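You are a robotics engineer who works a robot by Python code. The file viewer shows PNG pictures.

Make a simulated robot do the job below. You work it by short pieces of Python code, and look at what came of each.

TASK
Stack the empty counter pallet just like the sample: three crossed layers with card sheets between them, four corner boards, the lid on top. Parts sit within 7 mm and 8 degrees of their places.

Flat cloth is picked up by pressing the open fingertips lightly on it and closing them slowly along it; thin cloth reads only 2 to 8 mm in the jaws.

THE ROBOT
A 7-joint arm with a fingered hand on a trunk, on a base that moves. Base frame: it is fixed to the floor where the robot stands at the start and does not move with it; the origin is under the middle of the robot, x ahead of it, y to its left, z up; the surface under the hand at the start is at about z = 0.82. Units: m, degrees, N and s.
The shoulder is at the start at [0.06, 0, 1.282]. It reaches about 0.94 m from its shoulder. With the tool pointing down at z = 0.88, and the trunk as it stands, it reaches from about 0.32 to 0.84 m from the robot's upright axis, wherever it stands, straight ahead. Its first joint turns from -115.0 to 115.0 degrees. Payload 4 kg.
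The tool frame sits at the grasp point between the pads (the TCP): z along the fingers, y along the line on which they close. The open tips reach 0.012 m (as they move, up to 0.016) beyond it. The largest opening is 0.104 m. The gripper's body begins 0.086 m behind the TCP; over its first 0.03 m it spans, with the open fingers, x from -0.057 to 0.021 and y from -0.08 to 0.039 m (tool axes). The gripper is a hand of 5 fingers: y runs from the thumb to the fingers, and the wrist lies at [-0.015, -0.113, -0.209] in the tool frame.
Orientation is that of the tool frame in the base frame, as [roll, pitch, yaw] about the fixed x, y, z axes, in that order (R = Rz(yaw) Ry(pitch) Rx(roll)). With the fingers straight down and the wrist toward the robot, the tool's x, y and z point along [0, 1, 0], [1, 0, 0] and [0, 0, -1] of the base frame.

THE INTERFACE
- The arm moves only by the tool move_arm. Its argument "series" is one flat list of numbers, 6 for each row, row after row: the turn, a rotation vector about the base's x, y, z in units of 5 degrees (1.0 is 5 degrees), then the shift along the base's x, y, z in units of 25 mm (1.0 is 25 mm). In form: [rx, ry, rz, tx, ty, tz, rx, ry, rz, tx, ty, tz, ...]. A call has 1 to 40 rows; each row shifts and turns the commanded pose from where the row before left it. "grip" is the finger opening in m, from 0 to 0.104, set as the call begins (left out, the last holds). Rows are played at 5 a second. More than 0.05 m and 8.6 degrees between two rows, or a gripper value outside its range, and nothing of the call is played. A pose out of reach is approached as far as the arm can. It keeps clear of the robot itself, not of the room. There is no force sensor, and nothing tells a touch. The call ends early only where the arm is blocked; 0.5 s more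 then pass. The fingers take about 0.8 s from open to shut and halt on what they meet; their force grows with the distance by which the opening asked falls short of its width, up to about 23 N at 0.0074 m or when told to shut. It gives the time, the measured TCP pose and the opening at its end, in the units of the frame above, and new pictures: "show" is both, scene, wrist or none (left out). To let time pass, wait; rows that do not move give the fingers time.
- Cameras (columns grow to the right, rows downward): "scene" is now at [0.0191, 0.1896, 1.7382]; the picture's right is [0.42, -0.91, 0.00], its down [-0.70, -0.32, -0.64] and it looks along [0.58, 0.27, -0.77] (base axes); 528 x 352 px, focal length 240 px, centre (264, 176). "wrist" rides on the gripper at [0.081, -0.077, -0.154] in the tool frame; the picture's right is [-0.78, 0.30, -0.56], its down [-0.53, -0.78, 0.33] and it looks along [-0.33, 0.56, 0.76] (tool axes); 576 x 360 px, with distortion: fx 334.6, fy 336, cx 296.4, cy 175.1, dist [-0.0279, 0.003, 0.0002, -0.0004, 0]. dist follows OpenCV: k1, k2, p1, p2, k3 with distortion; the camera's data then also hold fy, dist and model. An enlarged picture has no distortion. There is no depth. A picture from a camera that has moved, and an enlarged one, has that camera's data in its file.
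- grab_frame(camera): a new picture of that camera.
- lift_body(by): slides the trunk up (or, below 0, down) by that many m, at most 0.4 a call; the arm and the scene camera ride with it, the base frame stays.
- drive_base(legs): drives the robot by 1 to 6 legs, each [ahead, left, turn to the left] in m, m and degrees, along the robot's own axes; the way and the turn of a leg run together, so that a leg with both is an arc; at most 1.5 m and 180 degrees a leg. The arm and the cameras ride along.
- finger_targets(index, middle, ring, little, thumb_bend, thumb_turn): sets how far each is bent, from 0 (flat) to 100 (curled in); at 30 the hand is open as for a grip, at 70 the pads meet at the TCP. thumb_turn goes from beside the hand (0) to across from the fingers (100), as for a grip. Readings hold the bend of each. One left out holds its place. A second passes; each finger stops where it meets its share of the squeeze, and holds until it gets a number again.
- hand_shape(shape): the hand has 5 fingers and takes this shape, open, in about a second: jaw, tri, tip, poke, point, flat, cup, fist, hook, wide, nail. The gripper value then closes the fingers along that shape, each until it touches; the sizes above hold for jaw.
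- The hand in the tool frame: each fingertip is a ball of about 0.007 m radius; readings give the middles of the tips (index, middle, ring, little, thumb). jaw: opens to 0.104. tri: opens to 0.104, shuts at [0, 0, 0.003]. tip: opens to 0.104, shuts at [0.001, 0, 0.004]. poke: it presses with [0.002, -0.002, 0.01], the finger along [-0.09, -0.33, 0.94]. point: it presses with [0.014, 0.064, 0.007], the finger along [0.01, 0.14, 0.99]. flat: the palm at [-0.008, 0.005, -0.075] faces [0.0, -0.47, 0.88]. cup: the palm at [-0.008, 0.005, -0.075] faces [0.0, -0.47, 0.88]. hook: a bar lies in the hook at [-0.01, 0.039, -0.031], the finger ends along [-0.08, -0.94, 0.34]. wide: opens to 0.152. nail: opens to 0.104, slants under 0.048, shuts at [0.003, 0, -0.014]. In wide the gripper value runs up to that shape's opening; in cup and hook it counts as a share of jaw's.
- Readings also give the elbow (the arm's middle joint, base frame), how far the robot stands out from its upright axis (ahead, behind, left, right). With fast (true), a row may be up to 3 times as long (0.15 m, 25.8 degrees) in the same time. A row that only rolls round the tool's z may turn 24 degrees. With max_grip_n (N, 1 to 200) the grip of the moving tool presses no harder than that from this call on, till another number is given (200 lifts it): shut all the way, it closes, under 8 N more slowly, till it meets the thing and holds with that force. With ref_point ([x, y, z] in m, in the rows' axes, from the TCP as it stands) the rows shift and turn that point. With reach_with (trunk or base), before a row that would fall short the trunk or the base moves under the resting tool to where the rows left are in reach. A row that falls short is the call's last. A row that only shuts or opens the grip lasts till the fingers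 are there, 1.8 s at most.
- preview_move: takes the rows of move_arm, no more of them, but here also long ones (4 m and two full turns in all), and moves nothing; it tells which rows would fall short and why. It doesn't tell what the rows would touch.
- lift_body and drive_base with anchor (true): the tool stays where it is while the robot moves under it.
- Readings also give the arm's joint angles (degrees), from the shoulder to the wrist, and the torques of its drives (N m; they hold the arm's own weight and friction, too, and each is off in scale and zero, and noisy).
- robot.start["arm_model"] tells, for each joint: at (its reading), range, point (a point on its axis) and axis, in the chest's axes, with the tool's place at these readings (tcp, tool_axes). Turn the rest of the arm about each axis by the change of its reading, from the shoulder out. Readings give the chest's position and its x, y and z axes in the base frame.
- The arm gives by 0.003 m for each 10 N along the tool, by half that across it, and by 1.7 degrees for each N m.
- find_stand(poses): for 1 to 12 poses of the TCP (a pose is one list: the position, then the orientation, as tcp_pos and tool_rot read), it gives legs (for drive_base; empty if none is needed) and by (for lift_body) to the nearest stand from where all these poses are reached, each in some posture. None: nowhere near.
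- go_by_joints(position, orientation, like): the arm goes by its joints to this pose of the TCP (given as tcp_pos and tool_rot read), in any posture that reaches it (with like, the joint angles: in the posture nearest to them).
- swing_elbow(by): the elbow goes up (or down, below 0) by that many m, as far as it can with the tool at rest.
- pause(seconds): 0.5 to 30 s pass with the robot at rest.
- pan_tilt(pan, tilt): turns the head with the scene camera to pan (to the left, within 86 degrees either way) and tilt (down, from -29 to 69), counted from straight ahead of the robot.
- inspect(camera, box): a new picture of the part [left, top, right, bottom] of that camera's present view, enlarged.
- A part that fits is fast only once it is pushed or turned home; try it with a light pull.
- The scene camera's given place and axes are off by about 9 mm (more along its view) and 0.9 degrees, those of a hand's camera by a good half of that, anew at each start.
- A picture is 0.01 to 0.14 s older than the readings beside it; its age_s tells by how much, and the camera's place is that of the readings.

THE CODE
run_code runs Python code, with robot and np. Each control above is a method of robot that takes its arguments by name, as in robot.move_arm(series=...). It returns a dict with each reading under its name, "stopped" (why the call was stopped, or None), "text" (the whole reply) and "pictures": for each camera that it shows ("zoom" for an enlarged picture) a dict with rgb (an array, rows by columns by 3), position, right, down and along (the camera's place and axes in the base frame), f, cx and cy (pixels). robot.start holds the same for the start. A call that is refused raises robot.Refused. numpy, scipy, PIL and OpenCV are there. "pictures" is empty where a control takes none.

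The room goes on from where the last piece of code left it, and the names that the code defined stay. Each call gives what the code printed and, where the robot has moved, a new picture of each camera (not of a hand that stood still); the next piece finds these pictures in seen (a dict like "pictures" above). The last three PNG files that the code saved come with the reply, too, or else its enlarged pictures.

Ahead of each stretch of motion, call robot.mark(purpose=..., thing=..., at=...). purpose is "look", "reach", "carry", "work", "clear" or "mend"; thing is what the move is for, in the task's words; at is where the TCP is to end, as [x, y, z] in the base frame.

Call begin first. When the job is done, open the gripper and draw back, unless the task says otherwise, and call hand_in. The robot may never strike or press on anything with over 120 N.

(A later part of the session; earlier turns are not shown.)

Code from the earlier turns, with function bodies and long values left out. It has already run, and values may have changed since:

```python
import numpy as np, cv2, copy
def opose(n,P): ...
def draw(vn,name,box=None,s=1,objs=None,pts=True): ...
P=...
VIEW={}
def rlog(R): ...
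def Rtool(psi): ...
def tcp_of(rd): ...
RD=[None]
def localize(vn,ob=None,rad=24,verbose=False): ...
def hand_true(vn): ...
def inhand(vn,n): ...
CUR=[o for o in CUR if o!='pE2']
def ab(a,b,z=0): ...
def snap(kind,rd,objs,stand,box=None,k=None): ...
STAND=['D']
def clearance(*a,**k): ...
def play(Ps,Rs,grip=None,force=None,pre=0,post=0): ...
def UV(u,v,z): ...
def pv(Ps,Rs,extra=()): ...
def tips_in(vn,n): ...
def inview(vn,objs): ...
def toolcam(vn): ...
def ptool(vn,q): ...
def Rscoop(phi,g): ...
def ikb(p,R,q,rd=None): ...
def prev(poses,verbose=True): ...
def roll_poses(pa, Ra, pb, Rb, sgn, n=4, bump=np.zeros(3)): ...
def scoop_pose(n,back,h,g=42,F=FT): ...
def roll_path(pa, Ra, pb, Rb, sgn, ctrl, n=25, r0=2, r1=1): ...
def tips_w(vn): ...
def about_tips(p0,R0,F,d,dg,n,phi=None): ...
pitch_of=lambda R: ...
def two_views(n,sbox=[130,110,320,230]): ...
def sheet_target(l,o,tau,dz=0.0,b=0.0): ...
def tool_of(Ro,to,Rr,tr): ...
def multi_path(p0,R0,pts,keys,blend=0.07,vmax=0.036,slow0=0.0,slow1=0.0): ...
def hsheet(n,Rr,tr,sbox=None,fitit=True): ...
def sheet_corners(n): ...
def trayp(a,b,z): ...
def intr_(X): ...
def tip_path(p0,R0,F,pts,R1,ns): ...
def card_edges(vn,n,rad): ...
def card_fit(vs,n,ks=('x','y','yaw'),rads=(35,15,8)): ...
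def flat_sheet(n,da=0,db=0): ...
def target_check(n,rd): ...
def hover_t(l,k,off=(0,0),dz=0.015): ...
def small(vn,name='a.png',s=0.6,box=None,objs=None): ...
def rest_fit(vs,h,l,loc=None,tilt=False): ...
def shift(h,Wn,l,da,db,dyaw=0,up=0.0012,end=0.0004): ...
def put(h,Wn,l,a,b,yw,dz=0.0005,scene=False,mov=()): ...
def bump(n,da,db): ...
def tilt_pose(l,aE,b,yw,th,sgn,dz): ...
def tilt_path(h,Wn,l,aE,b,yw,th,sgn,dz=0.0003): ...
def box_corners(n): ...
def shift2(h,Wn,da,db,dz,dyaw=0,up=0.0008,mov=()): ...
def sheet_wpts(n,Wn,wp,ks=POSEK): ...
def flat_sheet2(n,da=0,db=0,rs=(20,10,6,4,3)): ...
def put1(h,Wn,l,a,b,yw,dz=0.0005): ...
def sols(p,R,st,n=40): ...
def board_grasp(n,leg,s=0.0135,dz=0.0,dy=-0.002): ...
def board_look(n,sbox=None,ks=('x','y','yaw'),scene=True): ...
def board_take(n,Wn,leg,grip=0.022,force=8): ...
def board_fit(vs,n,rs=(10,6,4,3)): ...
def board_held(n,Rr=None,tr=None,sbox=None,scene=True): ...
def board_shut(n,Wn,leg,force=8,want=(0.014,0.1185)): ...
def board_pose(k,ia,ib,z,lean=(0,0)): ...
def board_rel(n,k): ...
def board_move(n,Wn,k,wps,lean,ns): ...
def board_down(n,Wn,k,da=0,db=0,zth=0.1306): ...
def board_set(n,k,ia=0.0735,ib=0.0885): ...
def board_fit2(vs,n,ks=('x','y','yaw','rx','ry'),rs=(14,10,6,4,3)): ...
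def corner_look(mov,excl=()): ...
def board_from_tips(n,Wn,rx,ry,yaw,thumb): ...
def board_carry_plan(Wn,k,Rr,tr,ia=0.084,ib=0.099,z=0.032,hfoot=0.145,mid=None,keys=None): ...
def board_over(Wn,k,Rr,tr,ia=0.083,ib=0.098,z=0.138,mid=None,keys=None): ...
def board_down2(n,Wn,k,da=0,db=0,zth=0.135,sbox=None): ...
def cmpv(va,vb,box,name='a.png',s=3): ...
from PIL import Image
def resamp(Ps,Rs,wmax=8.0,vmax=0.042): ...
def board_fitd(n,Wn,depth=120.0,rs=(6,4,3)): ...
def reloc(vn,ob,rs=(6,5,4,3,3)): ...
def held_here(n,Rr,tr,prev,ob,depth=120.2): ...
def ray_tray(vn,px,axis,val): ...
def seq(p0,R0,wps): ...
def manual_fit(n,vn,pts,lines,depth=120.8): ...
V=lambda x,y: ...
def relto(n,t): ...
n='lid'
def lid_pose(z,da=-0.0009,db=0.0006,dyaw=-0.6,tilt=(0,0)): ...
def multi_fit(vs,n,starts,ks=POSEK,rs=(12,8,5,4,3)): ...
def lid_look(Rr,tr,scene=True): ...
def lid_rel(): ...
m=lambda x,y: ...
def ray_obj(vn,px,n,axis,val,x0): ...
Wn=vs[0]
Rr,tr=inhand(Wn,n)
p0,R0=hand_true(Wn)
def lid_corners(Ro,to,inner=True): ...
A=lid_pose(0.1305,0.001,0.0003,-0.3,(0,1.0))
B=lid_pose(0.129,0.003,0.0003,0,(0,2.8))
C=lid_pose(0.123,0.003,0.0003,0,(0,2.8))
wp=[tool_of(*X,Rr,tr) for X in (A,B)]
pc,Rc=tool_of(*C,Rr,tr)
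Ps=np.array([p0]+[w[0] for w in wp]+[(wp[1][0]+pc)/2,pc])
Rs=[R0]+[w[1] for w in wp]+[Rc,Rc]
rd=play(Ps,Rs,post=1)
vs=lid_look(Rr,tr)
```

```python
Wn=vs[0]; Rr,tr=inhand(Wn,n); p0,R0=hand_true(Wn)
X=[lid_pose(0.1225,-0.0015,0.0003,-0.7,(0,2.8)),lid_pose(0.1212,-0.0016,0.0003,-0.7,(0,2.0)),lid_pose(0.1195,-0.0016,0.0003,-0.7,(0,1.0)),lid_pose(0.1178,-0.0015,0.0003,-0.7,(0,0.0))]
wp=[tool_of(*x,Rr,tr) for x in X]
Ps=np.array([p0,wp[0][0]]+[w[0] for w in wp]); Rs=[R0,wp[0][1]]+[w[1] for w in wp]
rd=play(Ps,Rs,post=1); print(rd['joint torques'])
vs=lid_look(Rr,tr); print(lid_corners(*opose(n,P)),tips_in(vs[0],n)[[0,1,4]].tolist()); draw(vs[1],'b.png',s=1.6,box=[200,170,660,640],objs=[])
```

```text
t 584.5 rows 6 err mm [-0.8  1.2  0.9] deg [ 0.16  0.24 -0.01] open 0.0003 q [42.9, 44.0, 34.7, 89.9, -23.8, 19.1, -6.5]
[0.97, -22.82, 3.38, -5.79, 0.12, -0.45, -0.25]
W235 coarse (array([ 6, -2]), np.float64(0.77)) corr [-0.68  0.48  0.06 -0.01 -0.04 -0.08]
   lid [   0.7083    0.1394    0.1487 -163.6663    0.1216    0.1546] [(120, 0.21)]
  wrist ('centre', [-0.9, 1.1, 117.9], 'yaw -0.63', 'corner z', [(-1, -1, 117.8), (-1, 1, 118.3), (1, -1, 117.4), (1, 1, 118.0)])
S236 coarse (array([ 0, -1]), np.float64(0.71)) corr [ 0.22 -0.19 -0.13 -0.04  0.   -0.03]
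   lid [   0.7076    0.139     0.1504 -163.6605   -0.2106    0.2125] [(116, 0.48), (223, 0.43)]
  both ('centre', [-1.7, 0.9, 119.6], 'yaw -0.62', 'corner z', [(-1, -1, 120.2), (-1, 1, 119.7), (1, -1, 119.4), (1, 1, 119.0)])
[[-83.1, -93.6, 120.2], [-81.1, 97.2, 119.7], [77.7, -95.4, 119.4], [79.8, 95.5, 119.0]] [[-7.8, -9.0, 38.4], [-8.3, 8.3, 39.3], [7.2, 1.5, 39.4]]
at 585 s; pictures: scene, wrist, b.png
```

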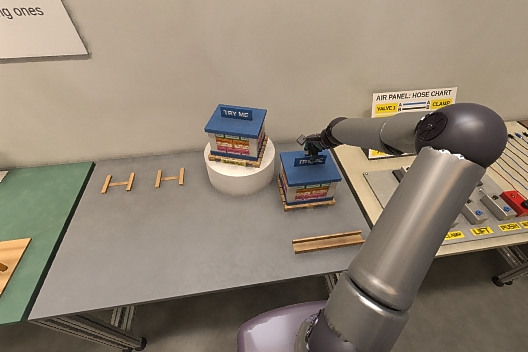

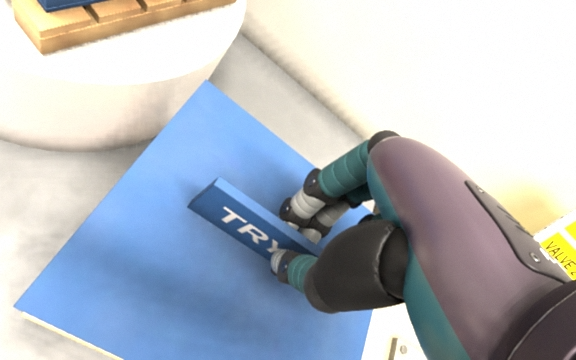

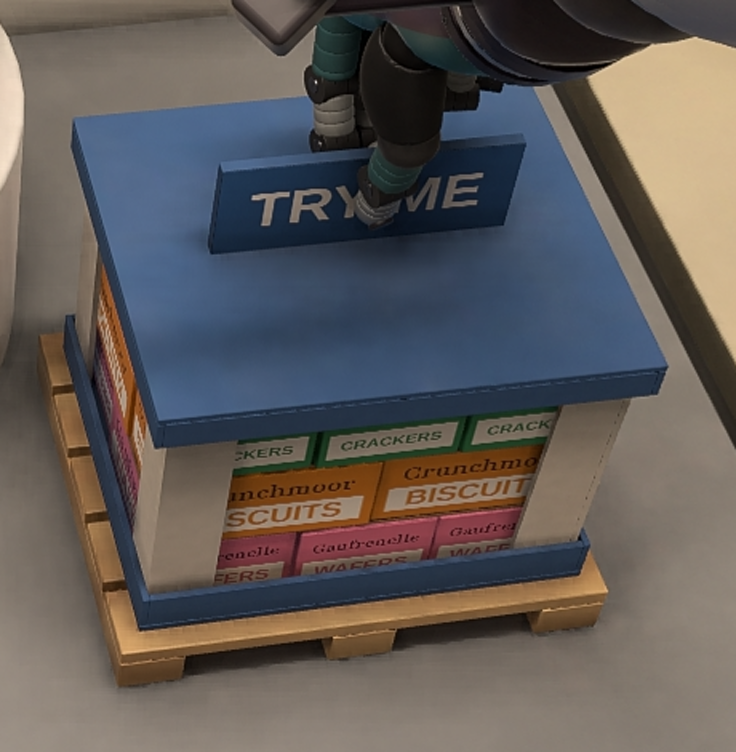

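```python
Wn=vs[0]; Rr,tr=inhand(Wn,n); p0,R0=tcp_of(RD[0]); tq0=RD[0]['joint torques']
robot.mark(purpose='work',thing='lid',at=[float(x) for x in p0+[0,0,-0.010]])
Ps=np.array([p0+ab(0.0008*s,-0.0005*s,-0.0105*s) for s in (0,0.3,0.6,0.82,1)])
rd=play(Ps,[R0]*5,post=1); print(tq0,rd['joint torques'])
vs=lid_look(Rr,tr); print(lid_corners(*opose(n,P)),tips_in(vs[0],n)[[0,1,4]].tolist()); draw(vs[1],'b.png',s=1.3,objs=[])
```

```text
t 585.7 rows 5 err mm [ 0.6 -0.9  2. ] deg [-0.09 -0.04  0.1 ] open 0.0007 q [42.4, 45.2, 34.1, 89.7, -24.1, 18.1, -6.6]
[0.97, -22.82, 3.38, -5.79, 0.12, -0.45, -0.25] [0.73, -20.23, 1.95, -4.94, -0.12, -0.25, -0.21]
W237 coarse (array([-4, -5]), np.float64(0.82)) corr [ 0.43  0.7   0.26 -0.05  0.03 -0.07]
   lid [   0.7093    0.1376    0.1403 -163.617     0.0429    0.2066] [(121, 0.19)]
  wrist ('centre', [-0.5, -0.9, 109.4], 'yaw -0.58', 'corner z', [(-1, -1, 109.5), (-1, 1, 109.9), (1, -1, 109.0), (1, 1, 109.3)])
S238 coarse (array([ 0, -1]), np.float64(0.71)) corr [ 0.2   0.   -0.19 -0.03  0.   -0.02]
   lid [   0.7093    0.1376    0.1405 -163.5561   -0.0327    0.264 ] [(121, 0.37), (217, 0.92)]
  both ('centre', [-0.4, -0.9, 109.6], 'yaw -0.52', 'corner z', [(-1, -1, 110.0), (-1, 1, 110.1), (1, -1, 109.2), (1, 1, 109.3)])
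[[-81.7, -95.6, 109.9], [-80.0, 95.3, 110.1], [79.1, -97.0, 109.2], [80.9, 93.8, 109.3]] [[-7.2, -9.0, 39.5], [-6.4, 9.0, 41.0], [7.9, 1.5, 40.5]]
at 586 s; pictures: scene, wrist, b.png
```

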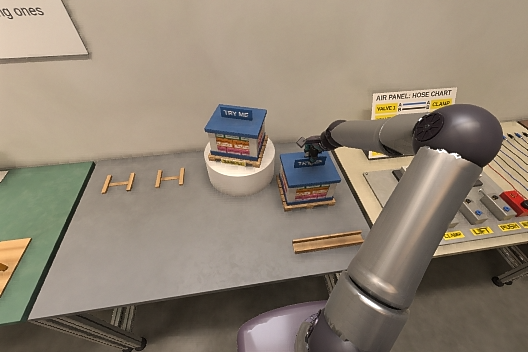

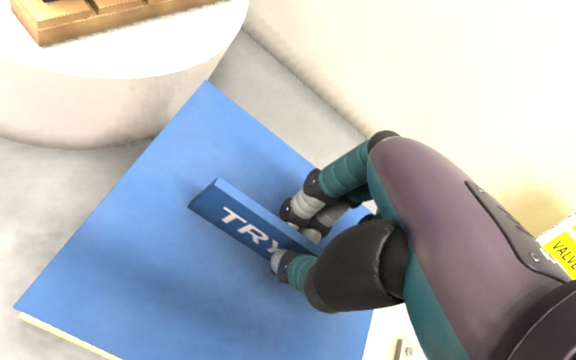

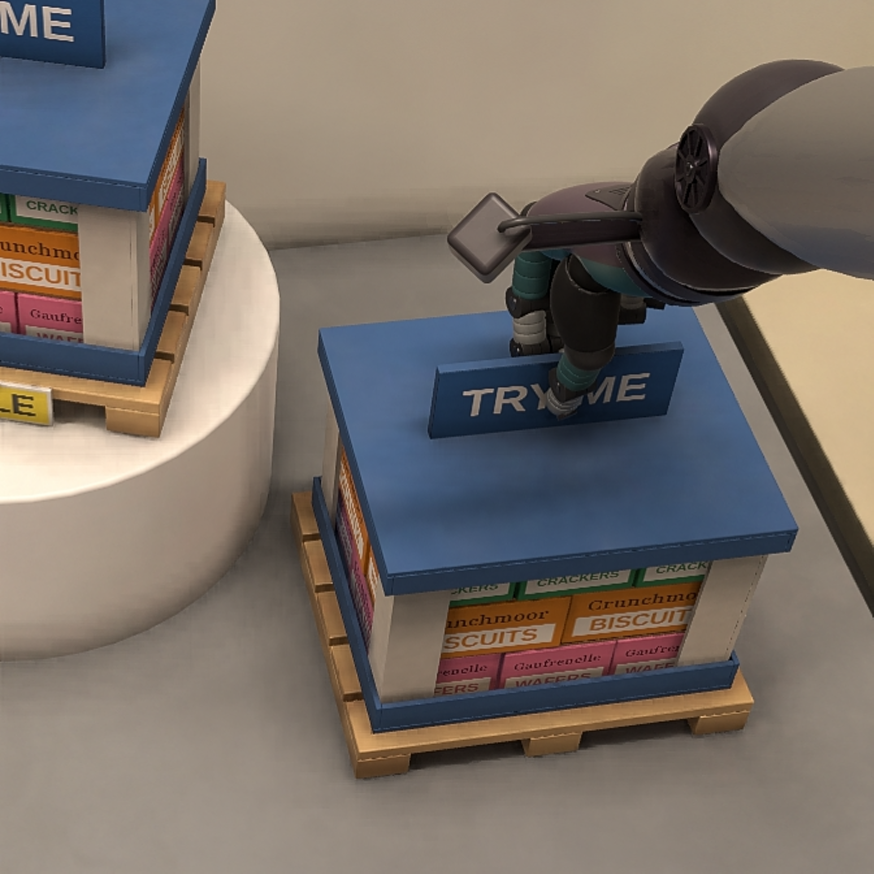

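```python
p0,R0=tcp_of(RD[0]); pe=UV(0.52,-0.13,1.12); Re=Rtool(17)
Ps,Rs=multi_path(p0,R0,[p0+[0,0,0.075],pe],[(0.3,R0),(1,Re)],blend=0.03,vmax=0.036,slow0=0.02,slow1=0.02)
Ps,Rs=resamp(Ps,Rs); pv(Ps,Rs)
if n not in CUR: CUR.append(n)
print(np.round(intr_(Ps),0).tolist())
robot.mark(purpose='clear',thing='lid',at=[float(x) for x in pe])
r=robot.move_arm(series=[0.]*6,grip=0.04); RD[0]=r; print(r['gripper_width'],r['fingertips'])
cl=clearance(Ps,Rs,RD[0]); print(cl); assert cl[0][1][0]>0.005
rd=play(Ps,Rs); print(rd['elbow'])
Sn=snap('scene',rd,CUR,STAND[0],[190,90,360,230]); VIEW[Sn]['objs']=inview(Sn,CUR)
draw(Sn,'a.png',s=1.1,objs=[])
```

```text
every row is in reach

[[0.0, 0.0, 154.0], [0.0, 0.0, 160.0], [0.0, 0.0, 170.0], [0.0, 0.0, 185.0], [-2.0, -0.0, 210.0], [-26.0, -7.0, 232.0], [-58.0, -16.0, 241.0], [-90.0, -25.0, 248.0], [-122.0, -34.0, 254.0], [-151.0, -42.0, 260.0], [-171.0, -47.0, 264.0], [-184.0, -51.0, 267.0], [-194.0, -54.0, 269.0], [-199.0, -55.0, 270.0]]
0.0401 [[0.0088, 0.0266, 0.0039], [-0.0093, 0.0271, 0.004], [-0.0253, -0.0068, -0.0553], [-0.0362, -0.0075, -0.0615], [-0.0002, -0.028, 0.0034]]
[('lid', (0.016, 2)), ('L23', (0.018, 0)), ('L24', (0.019, 0)), ('L21', (0.02, 0))]
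t 590.4 rows 13 err mm [ 1.1 -0.7 -1.7] deg [-0.19 -0.06  0.2 ] open 0.0401 q [103.1, 20.3, 75.4, 116.2, 0.3, 26.5, -34.8]
[0.1258, -0.0203, 1.5041]
at 590 s; pictures: scene, wrist, a.png
```

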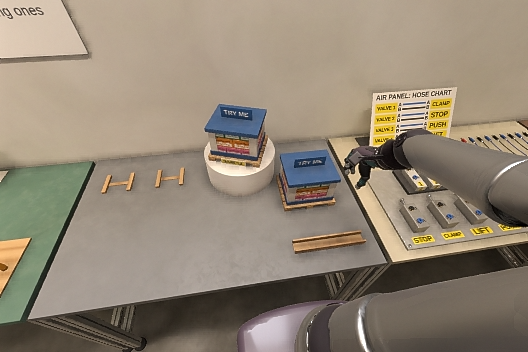

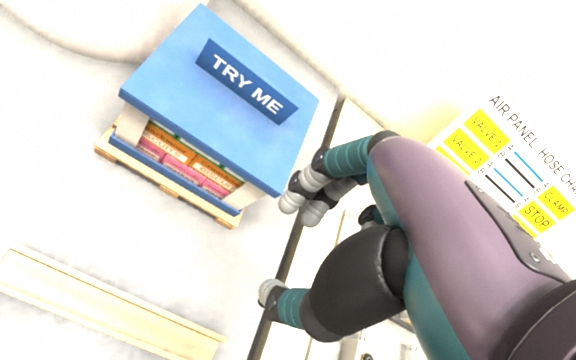

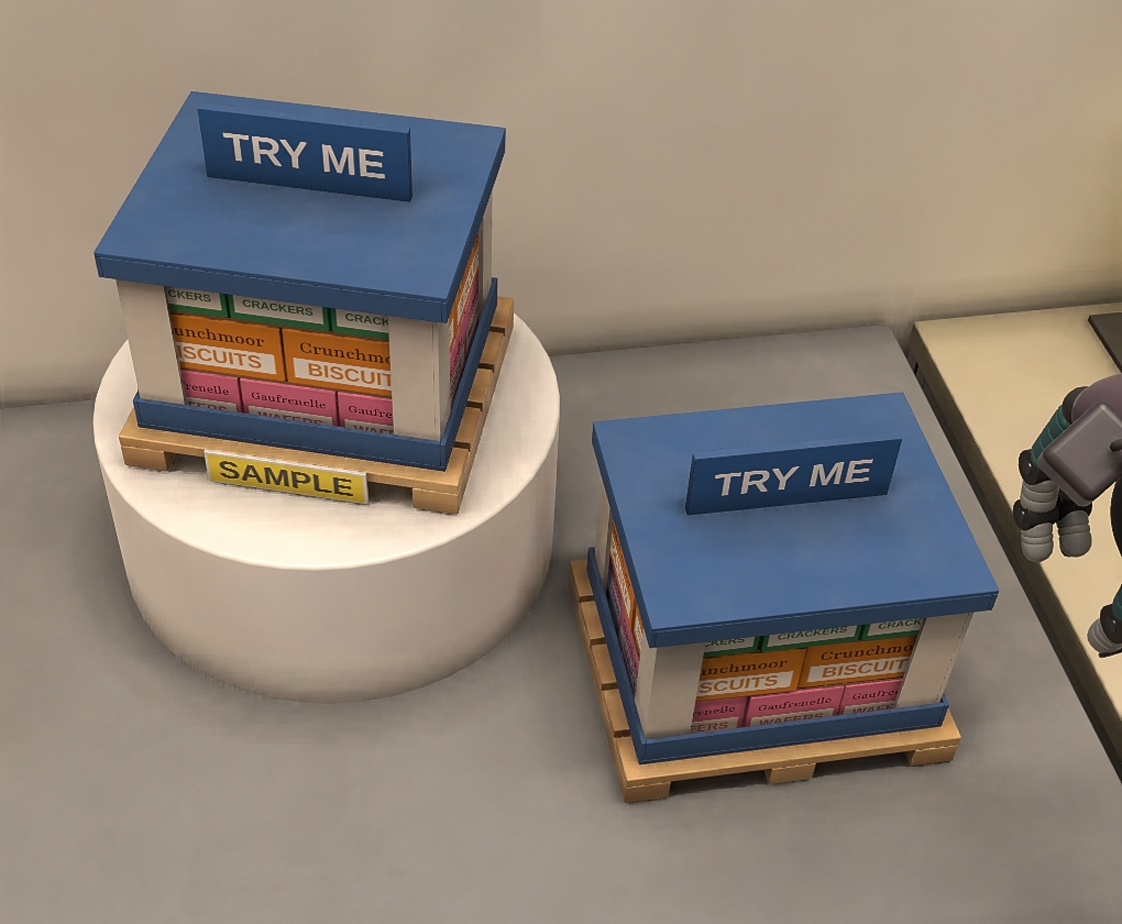

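```python
localize(Sn,['tray','Stray','Slid','L00','L01','L02','L13','L14'])
Wn=snap('wrist',RD[0],CUR,STAND[0]); VIEW[Wn]['objs']=inview(Wn,CUR); localize(Wn,['tray','L00','L01','L02','L13','L14'])
multi_fit([Sn,Wn],'lid',[{}],rs=(6,4,3)); print(lid_rel())
for b_,k_ in (('b0','FL'),('b3','FR')):
    board_fit2([Sn,Wn],b_,rs=(6,4,4)); board_rel(b_,k_)
draw(Wn,'a.png',s=1.1,box=[250,0,1020,720],objs=['lid','tray','b0','b3'])
im0=robot.start['pictures']['scene']['rgb']; im1=robot.grab_frame(camera='scene')['pictures']['scene']['rgb']
Image.fromarray(cv2.resize(np.vstack([im0,im1]),None,fx=1.6,fy=1.6,interpolation=cv2.INTER_CUBIC)).save('b.png')
```

```text
S239 coarse (array([ 0, -1]), np.float64(0.74)) corr [ 0.18 -0.15 -0.08 -0.03  0.01 -0.01]
W240 coarse (array([ 3, -2]), np.float64(0.83)) corr [-0.03  0.48 -0.72 -0.01 -0.08 -0.04]
   lid [   0.7101    0.1382    0.1401 -163.5033    0.0153    0.0211] [(244, 0.33), (232, 0.24)]
('centre', [0.4, -0.5, 109.3], 'yaw -0.47', 'corner z', [(-1, -1, 109.3), (-1, 1, 109.3), (1, -1, 109.2), (1, 1, 109.3)])
   b0 [(30, 0.14), (37, 0.34)]
   b0 FL {'foot': 'a 72.3/72.0 b 89.0/89.4 z 0.2', 'top': 'a 72.3/72.0 b 89.2/89.6 z 123.3'} yaw 0.79
   b3 [(33, 0.13), (40, 0.12)]
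   b3 FR {'foot': 'a 73.8/73.6 b 87.2/87.5 z 0.3', 'top': 'a 74.9/74.7 b 88.4/88.7 z 123.3'} yaw -0.56
at 590 s; pictures: a.png, b.png
```

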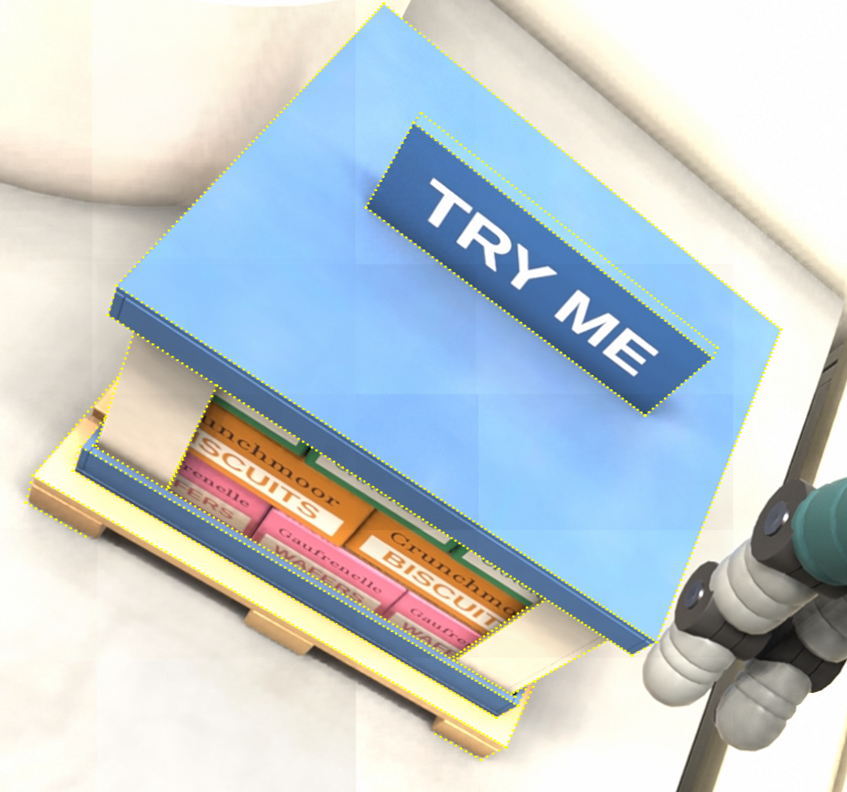

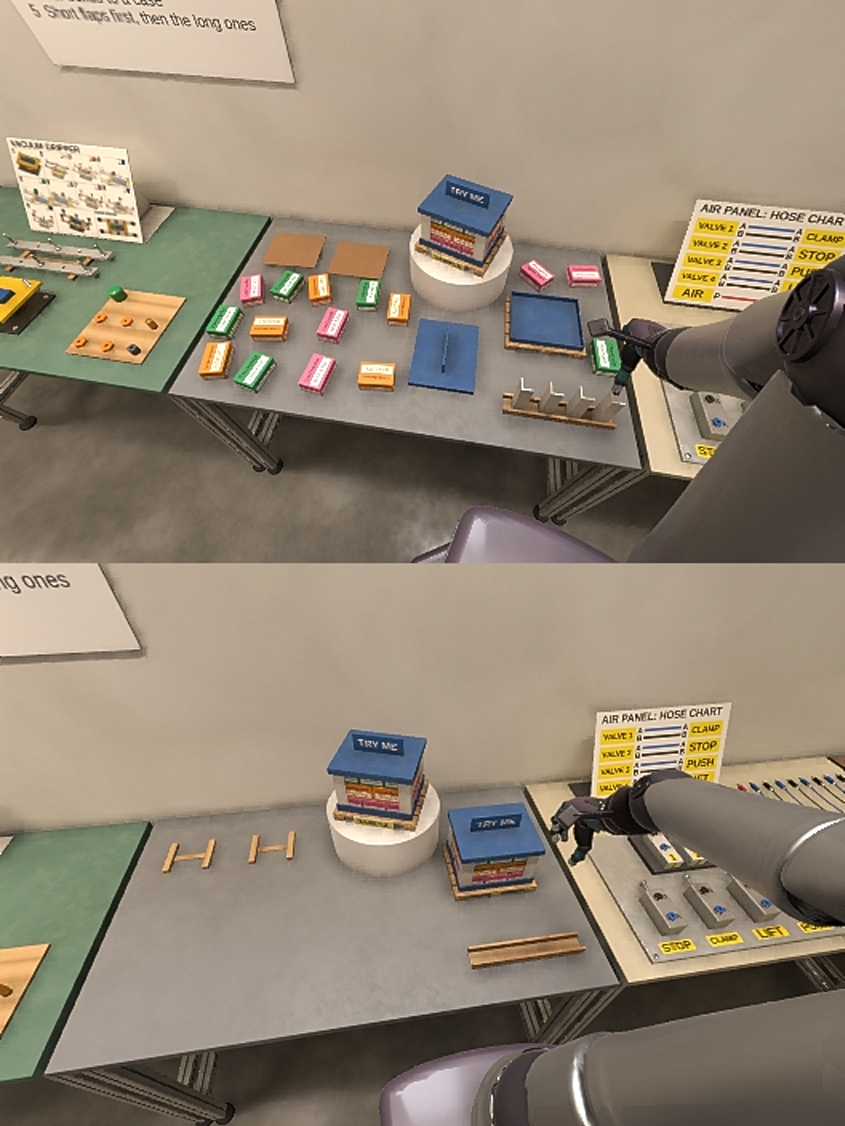

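Request:
hand_in()

```text
Handed in.
```

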